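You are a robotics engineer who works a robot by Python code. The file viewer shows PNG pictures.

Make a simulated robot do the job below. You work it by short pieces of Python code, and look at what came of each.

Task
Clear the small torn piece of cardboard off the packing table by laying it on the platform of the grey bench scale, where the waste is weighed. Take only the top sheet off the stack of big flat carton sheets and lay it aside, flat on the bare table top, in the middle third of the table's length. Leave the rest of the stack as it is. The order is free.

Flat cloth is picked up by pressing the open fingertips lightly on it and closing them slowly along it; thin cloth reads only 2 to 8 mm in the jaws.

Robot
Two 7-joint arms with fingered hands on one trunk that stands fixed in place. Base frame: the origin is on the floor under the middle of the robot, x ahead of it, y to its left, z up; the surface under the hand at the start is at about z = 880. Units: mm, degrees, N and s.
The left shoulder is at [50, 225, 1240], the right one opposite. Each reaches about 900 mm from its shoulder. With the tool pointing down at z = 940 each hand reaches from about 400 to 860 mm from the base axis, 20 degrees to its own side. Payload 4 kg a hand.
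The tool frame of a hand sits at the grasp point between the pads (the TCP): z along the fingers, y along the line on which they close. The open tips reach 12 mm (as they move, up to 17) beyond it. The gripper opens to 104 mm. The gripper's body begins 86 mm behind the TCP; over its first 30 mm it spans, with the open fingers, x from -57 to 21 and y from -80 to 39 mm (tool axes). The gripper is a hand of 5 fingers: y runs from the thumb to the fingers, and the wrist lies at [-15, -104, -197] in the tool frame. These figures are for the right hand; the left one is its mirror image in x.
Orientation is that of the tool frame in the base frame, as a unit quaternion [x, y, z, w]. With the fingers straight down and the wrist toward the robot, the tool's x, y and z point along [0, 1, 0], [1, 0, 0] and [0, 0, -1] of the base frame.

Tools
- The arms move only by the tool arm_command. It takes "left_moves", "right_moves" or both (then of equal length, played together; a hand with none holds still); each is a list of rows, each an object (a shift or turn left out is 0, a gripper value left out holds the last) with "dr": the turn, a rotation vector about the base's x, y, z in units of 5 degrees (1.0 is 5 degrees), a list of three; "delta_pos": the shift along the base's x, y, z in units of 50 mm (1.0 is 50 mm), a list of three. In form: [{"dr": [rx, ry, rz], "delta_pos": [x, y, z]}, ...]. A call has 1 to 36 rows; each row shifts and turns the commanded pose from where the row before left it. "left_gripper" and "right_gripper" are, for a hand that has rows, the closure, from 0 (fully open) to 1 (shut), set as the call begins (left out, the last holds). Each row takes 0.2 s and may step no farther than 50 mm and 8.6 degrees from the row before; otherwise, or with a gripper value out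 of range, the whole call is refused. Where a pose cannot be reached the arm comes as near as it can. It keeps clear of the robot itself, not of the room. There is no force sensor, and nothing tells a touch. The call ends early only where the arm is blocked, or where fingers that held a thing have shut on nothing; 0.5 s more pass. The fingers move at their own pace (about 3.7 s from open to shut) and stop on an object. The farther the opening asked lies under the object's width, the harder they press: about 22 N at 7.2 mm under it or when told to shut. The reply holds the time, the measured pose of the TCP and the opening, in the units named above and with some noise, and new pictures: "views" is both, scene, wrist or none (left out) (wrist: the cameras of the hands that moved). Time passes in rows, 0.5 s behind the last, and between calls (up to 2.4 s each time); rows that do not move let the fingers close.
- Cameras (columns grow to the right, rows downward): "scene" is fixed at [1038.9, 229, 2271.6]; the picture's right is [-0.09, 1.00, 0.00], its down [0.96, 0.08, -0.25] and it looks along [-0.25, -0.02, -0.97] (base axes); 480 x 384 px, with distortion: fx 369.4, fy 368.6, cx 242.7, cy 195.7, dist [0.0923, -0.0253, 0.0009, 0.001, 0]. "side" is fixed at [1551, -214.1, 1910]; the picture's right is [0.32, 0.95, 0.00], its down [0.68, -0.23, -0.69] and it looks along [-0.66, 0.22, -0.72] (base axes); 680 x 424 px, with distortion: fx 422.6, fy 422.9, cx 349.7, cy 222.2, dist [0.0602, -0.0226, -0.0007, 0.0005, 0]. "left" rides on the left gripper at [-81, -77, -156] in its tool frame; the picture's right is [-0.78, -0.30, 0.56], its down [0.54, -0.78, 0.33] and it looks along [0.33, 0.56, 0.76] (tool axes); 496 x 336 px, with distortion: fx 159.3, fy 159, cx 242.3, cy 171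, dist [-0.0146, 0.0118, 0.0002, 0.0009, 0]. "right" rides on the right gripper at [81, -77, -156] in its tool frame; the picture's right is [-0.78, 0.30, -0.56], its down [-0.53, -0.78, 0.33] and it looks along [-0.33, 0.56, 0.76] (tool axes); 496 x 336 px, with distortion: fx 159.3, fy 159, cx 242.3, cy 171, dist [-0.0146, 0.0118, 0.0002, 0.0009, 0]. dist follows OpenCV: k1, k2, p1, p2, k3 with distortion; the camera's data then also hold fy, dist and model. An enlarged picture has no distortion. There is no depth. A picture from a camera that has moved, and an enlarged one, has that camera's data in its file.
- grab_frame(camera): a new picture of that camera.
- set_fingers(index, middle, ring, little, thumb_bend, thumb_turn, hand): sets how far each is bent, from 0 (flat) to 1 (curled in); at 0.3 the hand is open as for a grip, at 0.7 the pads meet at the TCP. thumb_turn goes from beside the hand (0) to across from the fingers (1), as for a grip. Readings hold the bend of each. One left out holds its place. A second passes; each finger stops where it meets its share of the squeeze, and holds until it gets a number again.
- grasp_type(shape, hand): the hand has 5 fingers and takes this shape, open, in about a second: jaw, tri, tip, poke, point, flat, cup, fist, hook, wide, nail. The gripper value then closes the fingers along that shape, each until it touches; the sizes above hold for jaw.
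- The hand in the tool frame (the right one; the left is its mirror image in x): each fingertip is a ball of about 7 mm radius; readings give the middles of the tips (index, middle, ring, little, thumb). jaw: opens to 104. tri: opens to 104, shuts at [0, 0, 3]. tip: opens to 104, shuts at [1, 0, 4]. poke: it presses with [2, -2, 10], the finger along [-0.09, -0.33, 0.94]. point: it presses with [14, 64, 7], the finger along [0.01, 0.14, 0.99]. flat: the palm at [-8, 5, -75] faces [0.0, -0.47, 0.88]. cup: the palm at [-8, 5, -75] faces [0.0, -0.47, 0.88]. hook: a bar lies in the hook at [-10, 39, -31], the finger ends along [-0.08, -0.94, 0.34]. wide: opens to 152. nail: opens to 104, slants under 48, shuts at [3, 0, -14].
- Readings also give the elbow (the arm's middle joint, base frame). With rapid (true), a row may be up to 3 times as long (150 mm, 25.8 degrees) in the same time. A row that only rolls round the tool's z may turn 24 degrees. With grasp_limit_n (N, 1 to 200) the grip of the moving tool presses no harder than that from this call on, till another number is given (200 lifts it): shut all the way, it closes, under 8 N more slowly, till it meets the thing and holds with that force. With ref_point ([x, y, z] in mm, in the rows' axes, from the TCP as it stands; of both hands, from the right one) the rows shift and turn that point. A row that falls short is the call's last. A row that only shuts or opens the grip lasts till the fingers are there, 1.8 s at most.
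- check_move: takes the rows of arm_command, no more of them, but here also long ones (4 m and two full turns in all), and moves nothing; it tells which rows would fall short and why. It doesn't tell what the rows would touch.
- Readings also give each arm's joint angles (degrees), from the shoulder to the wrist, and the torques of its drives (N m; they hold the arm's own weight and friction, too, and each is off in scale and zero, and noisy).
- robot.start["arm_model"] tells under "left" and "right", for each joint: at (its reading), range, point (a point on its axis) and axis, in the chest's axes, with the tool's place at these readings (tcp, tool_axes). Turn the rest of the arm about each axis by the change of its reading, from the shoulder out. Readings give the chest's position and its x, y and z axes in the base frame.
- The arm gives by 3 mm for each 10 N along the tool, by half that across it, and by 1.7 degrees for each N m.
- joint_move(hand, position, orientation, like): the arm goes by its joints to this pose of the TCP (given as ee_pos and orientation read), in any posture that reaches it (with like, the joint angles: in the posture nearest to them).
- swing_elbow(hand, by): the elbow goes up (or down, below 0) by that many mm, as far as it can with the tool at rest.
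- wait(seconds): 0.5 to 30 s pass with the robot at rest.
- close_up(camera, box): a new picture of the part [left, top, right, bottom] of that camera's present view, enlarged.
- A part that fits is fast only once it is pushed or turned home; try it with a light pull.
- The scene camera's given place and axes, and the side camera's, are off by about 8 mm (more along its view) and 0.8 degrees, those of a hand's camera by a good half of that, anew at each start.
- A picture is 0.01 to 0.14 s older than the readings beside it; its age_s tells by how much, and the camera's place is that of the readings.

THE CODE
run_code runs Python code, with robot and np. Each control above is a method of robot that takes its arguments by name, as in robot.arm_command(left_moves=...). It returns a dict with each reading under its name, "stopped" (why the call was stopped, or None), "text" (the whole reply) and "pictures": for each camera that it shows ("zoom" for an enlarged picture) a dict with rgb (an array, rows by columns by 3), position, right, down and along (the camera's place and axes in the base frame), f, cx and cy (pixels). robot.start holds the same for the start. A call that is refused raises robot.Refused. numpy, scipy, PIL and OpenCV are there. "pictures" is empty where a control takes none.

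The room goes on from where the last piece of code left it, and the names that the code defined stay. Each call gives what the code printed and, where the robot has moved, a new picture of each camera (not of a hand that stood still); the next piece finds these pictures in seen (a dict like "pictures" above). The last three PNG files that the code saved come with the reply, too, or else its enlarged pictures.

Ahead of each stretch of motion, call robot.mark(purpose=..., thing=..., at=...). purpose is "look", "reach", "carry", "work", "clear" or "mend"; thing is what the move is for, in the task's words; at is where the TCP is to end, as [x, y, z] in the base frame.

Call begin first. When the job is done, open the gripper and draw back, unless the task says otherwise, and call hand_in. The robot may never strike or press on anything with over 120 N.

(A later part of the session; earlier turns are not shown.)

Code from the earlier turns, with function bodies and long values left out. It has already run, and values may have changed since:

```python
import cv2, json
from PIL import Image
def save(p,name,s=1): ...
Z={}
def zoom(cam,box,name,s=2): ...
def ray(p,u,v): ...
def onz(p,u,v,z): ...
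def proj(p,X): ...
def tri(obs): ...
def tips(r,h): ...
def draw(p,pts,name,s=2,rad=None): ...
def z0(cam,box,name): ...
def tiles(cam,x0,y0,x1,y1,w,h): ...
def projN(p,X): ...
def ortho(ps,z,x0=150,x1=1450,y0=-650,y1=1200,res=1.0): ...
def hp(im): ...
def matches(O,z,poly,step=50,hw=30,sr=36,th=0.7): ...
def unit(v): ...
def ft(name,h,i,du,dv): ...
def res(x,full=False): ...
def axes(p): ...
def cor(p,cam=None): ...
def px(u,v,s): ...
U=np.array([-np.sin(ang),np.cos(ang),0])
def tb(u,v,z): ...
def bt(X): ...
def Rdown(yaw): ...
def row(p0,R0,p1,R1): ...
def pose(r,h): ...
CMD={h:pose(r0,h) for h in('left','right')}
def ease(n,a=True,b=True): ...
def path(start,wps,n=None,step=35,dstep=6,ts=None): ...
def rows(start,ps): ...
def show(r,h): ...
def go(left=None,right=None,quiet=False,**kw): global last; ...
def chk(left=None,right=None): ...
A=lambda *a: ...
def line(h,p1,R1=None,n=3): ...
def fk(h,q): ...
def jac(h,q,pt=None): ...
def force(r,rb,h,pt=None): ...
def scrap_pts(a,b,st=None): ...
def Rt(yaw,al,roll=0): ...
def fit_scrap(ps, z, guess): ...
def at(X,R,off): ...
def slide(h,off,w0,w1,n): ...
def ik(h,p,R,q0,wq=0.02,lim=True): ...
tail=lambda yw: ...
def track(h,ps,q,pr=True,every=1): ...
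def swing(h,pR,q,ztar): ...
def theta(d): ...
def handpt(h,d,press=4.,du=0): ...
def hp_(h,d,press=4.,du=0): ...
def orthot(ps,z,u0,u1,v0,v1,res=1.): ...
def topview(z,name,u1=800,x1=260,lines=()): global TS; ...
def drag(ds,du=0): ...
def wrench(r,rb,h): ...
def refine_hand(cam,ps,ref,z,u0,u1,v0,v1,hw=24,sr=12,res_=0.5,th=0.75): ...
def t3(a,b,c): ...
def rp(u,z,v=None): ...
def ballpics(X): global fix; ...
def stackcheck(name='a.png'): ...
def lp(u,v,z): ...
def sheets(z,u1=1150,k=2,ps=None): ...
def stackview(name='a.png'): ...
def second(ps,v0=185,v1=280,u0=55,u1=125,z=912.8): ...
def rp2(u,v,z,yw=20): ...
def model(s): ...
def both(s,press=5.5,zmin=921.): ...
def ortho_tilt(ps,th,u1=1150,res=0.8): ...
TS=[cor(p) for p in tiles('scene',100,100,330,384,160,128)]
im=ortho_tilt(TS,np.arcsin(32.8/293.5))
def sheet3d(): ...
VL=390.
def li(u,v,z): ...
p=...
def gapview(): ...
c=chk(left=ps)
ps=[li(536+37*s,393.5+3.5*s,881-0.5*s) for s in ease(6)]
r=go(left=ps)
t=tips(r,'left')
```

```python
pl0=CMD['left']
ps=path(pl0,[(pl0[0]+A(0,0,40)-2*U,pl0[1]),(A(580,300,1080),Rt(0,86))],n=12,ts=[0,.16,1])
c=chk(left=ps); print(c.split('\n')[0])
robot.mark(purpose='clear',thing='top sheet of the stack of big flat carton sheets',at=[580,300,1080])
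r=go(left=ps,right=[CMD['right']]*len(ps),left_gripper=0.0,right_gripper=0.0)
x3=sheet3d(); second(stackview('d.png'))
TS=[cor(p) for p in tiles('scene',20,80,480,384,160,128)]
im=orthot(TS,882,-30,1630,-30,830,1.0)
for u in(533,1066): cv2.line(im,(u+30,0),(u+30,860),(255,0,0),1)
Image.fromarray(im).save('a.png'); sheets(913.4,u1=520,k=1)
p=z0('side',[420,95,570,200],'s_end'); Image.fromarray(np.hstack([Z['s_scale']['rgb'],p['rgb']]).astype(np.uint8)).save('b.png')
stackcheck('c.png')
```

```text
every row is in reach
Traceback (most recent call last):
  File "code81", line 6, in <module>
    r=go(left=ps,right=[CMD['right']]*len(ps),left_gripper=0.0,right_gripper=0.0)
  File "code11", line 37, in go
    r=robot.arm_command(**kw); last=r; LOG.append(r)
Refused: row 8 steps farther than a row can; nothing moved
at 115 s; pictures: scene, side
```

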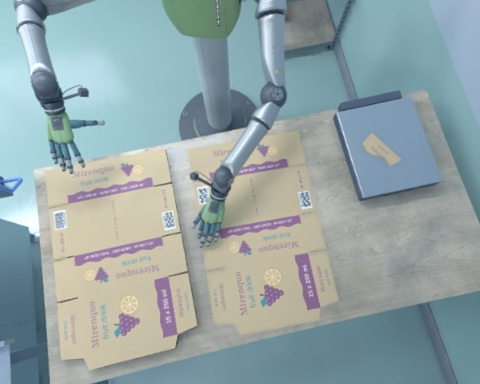

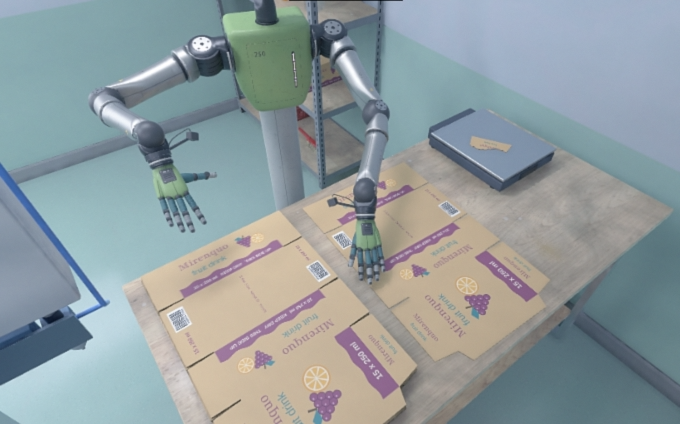

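```python
ps=path(pl0,[(pl0[0]+A(0,0,40)-2*U,pl0[1]),(A(580,300,1080),Rt(0,86))],n=15,ts=[0,.15,1])
r=go(left=ps,right=[CMD['right']]*len(ps),left_gripper=0.0,right_gripper=0.0)
x3=sheet3d(); second(stackview('d.png'))
TS=[cor(p) for p in tiles('scene',20,80,480,384,160,128)]
im=orthot(TS,882,-30,1630,-30,830,1.0)
for u in(533,1066): cv2.line(im,(u+30,0),(u+30,860),(255,0,0),1)
Image.fromarray(im).save('a.png'); sheets(913.4,u1=520,k=1)
p=z0('side',[420,95,570,200],'s_end'); Image.fromarray(np.hstack([Z['s_scale']['rgb'],p['rgb']]).astype(np.uint8)).save('b.png')
stackcheck('c.png')
```

```text
left pos [ 579.8  300.7 1082.2] err [-0.2  0.7  2.2] rot err [ 0.01  0.11 -0.24] open 0.0 bend [0.0, 0.0, 0.0, 0.02, 0.32, 0.0]
  tips [[-12.1, 99.8, -27.5], [10.7, 106.0, -19.6], [32.7, 98.0, -23.8], [55.2, 73.3, -33.1], [-42.7, 56.4, -47.0]]
  q [76.7, 63.8, -68.2, 110.1, 58.8, -71.8, 46.6] tau [9.39, 0.67, 8.21, -0.83, -0.48, 0.26, 0.01] elbow [215.0, 533.1, 1211.7]
right pos [ 600.3 -370.2 1060.2] err [ 0.3 -0.2  0.2] rot err [-0.17 -0.01 -0.22] open 95.8 bend [0.31, 0.3, 0.3, 0.3, 0.34, 0.97]
  tips [[6.5, 58.4, 3.6], [-10.5, 59.3, 3.2], [-26.8, 59.7, 0.1], [-43.0, 57.4, -19.0], [-0.6, -60.0, 1.1]]
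  q [69.1, 68.1, -61.9, 98.4, 71.4, -60.3, 18.2] tau [14.26, 2.84, 7.19, 1.63, -0.27, 1.05, 0.07] elbow [190.0, -540.6, 1197.3]
[585, 493] [799.74 410.01 883.55   0.04   0.03   2.58] 0.11459811570466627
[[ 590.2   40.2  883.4]
 [ 579.3  294.   883.6]
 [ 561.9  711.6  883.9]
 [ 645.6  765.4  883.9]
 [ 932.3  778.4  883.8]
 [1012.6  728.9  883.7]
 [1040.7   60.5  883.2]
 [ 981.9  277.1  883.4]]
second sheet shift du 2.4 dv -1.2 0.93
z 913.4 n 772 scale 1.0 rot 0.23 centre shift [ 5.26 -0.97] at [279. 400.] shift [ 5.23 -0.96]
at 128 s; pictures: scene, right, left, side, a.png, b.png, c.png
```

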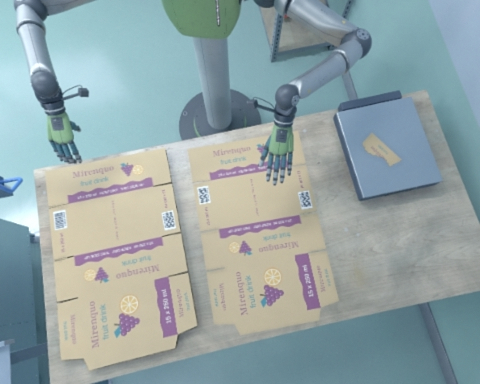

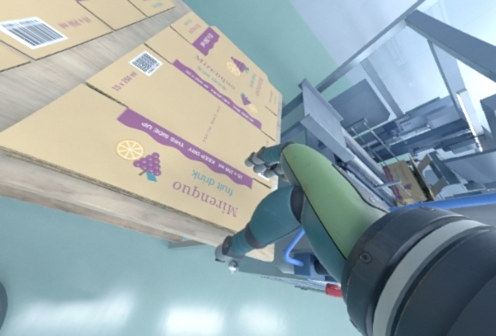

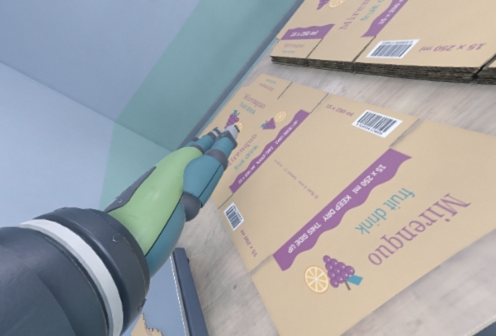

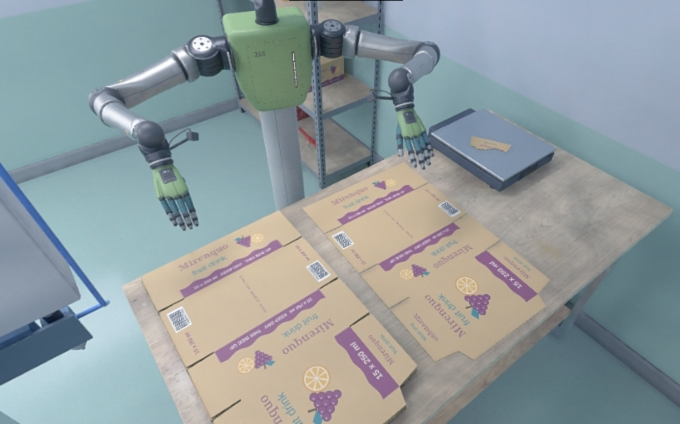

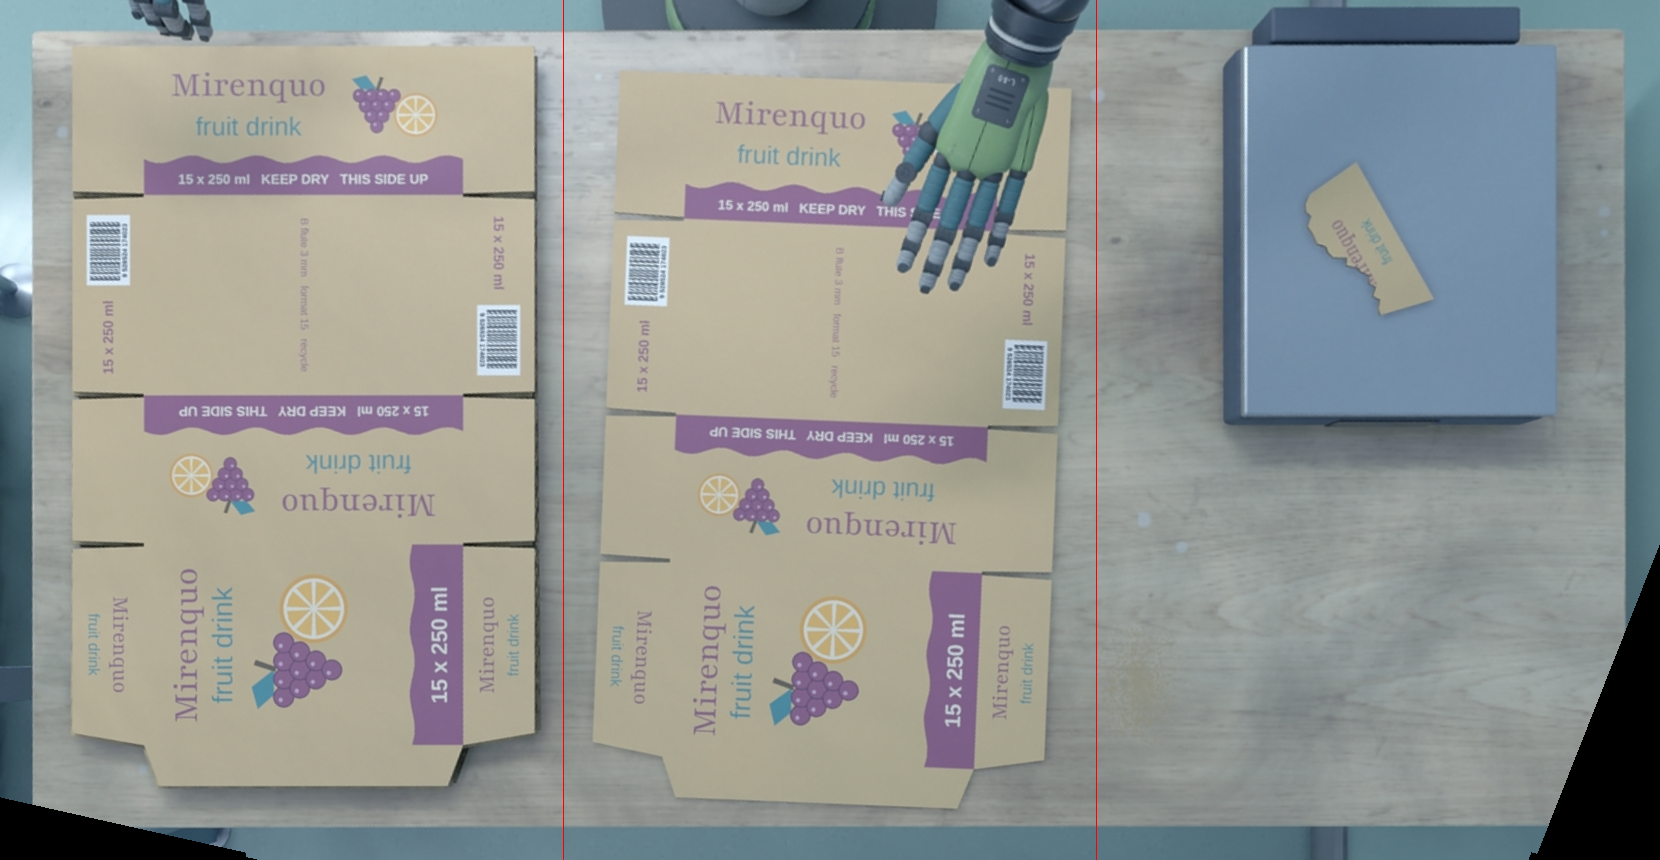

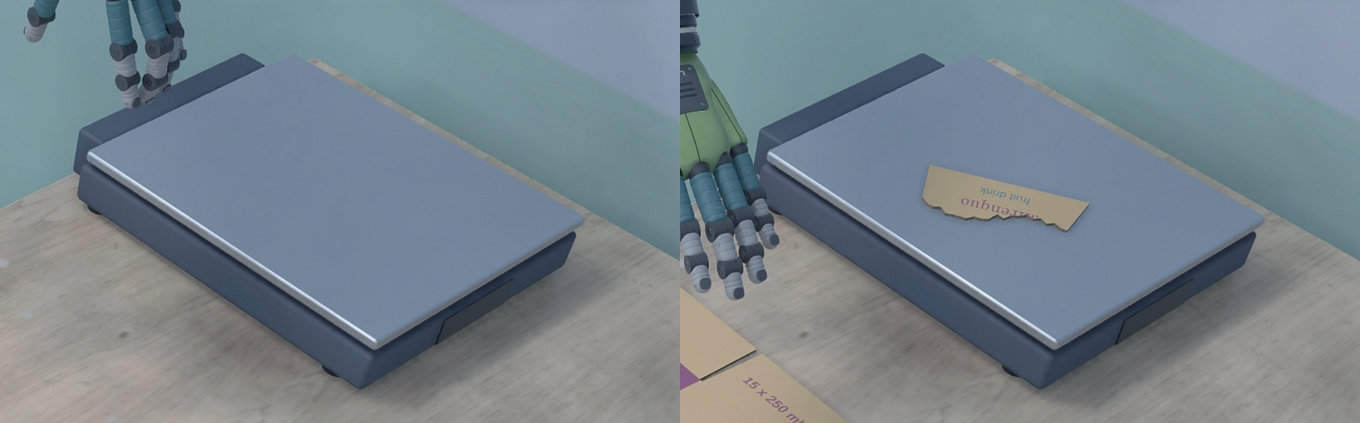

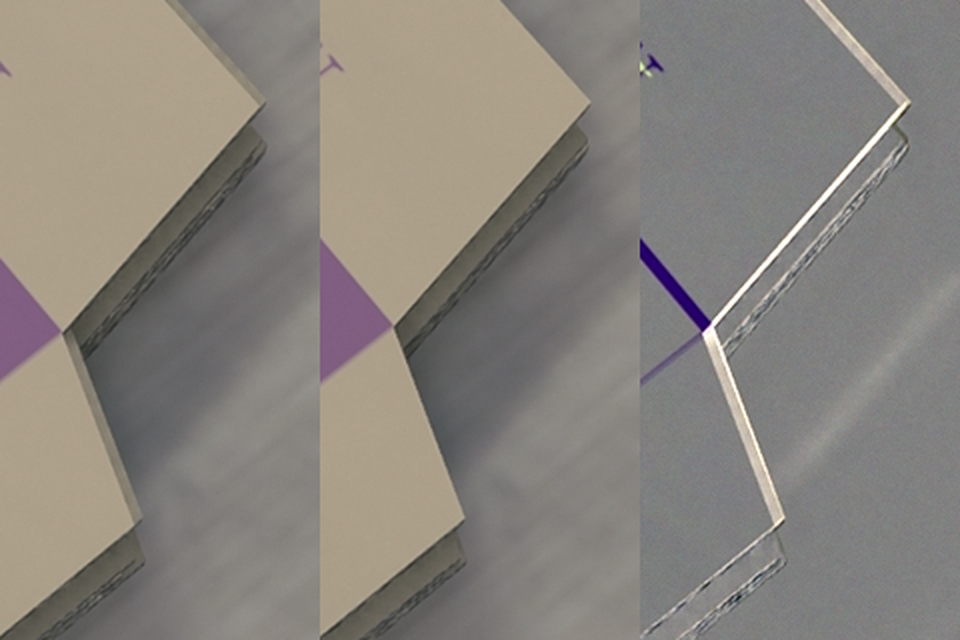

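Request:
hand_in()

```text
Handed in.
```

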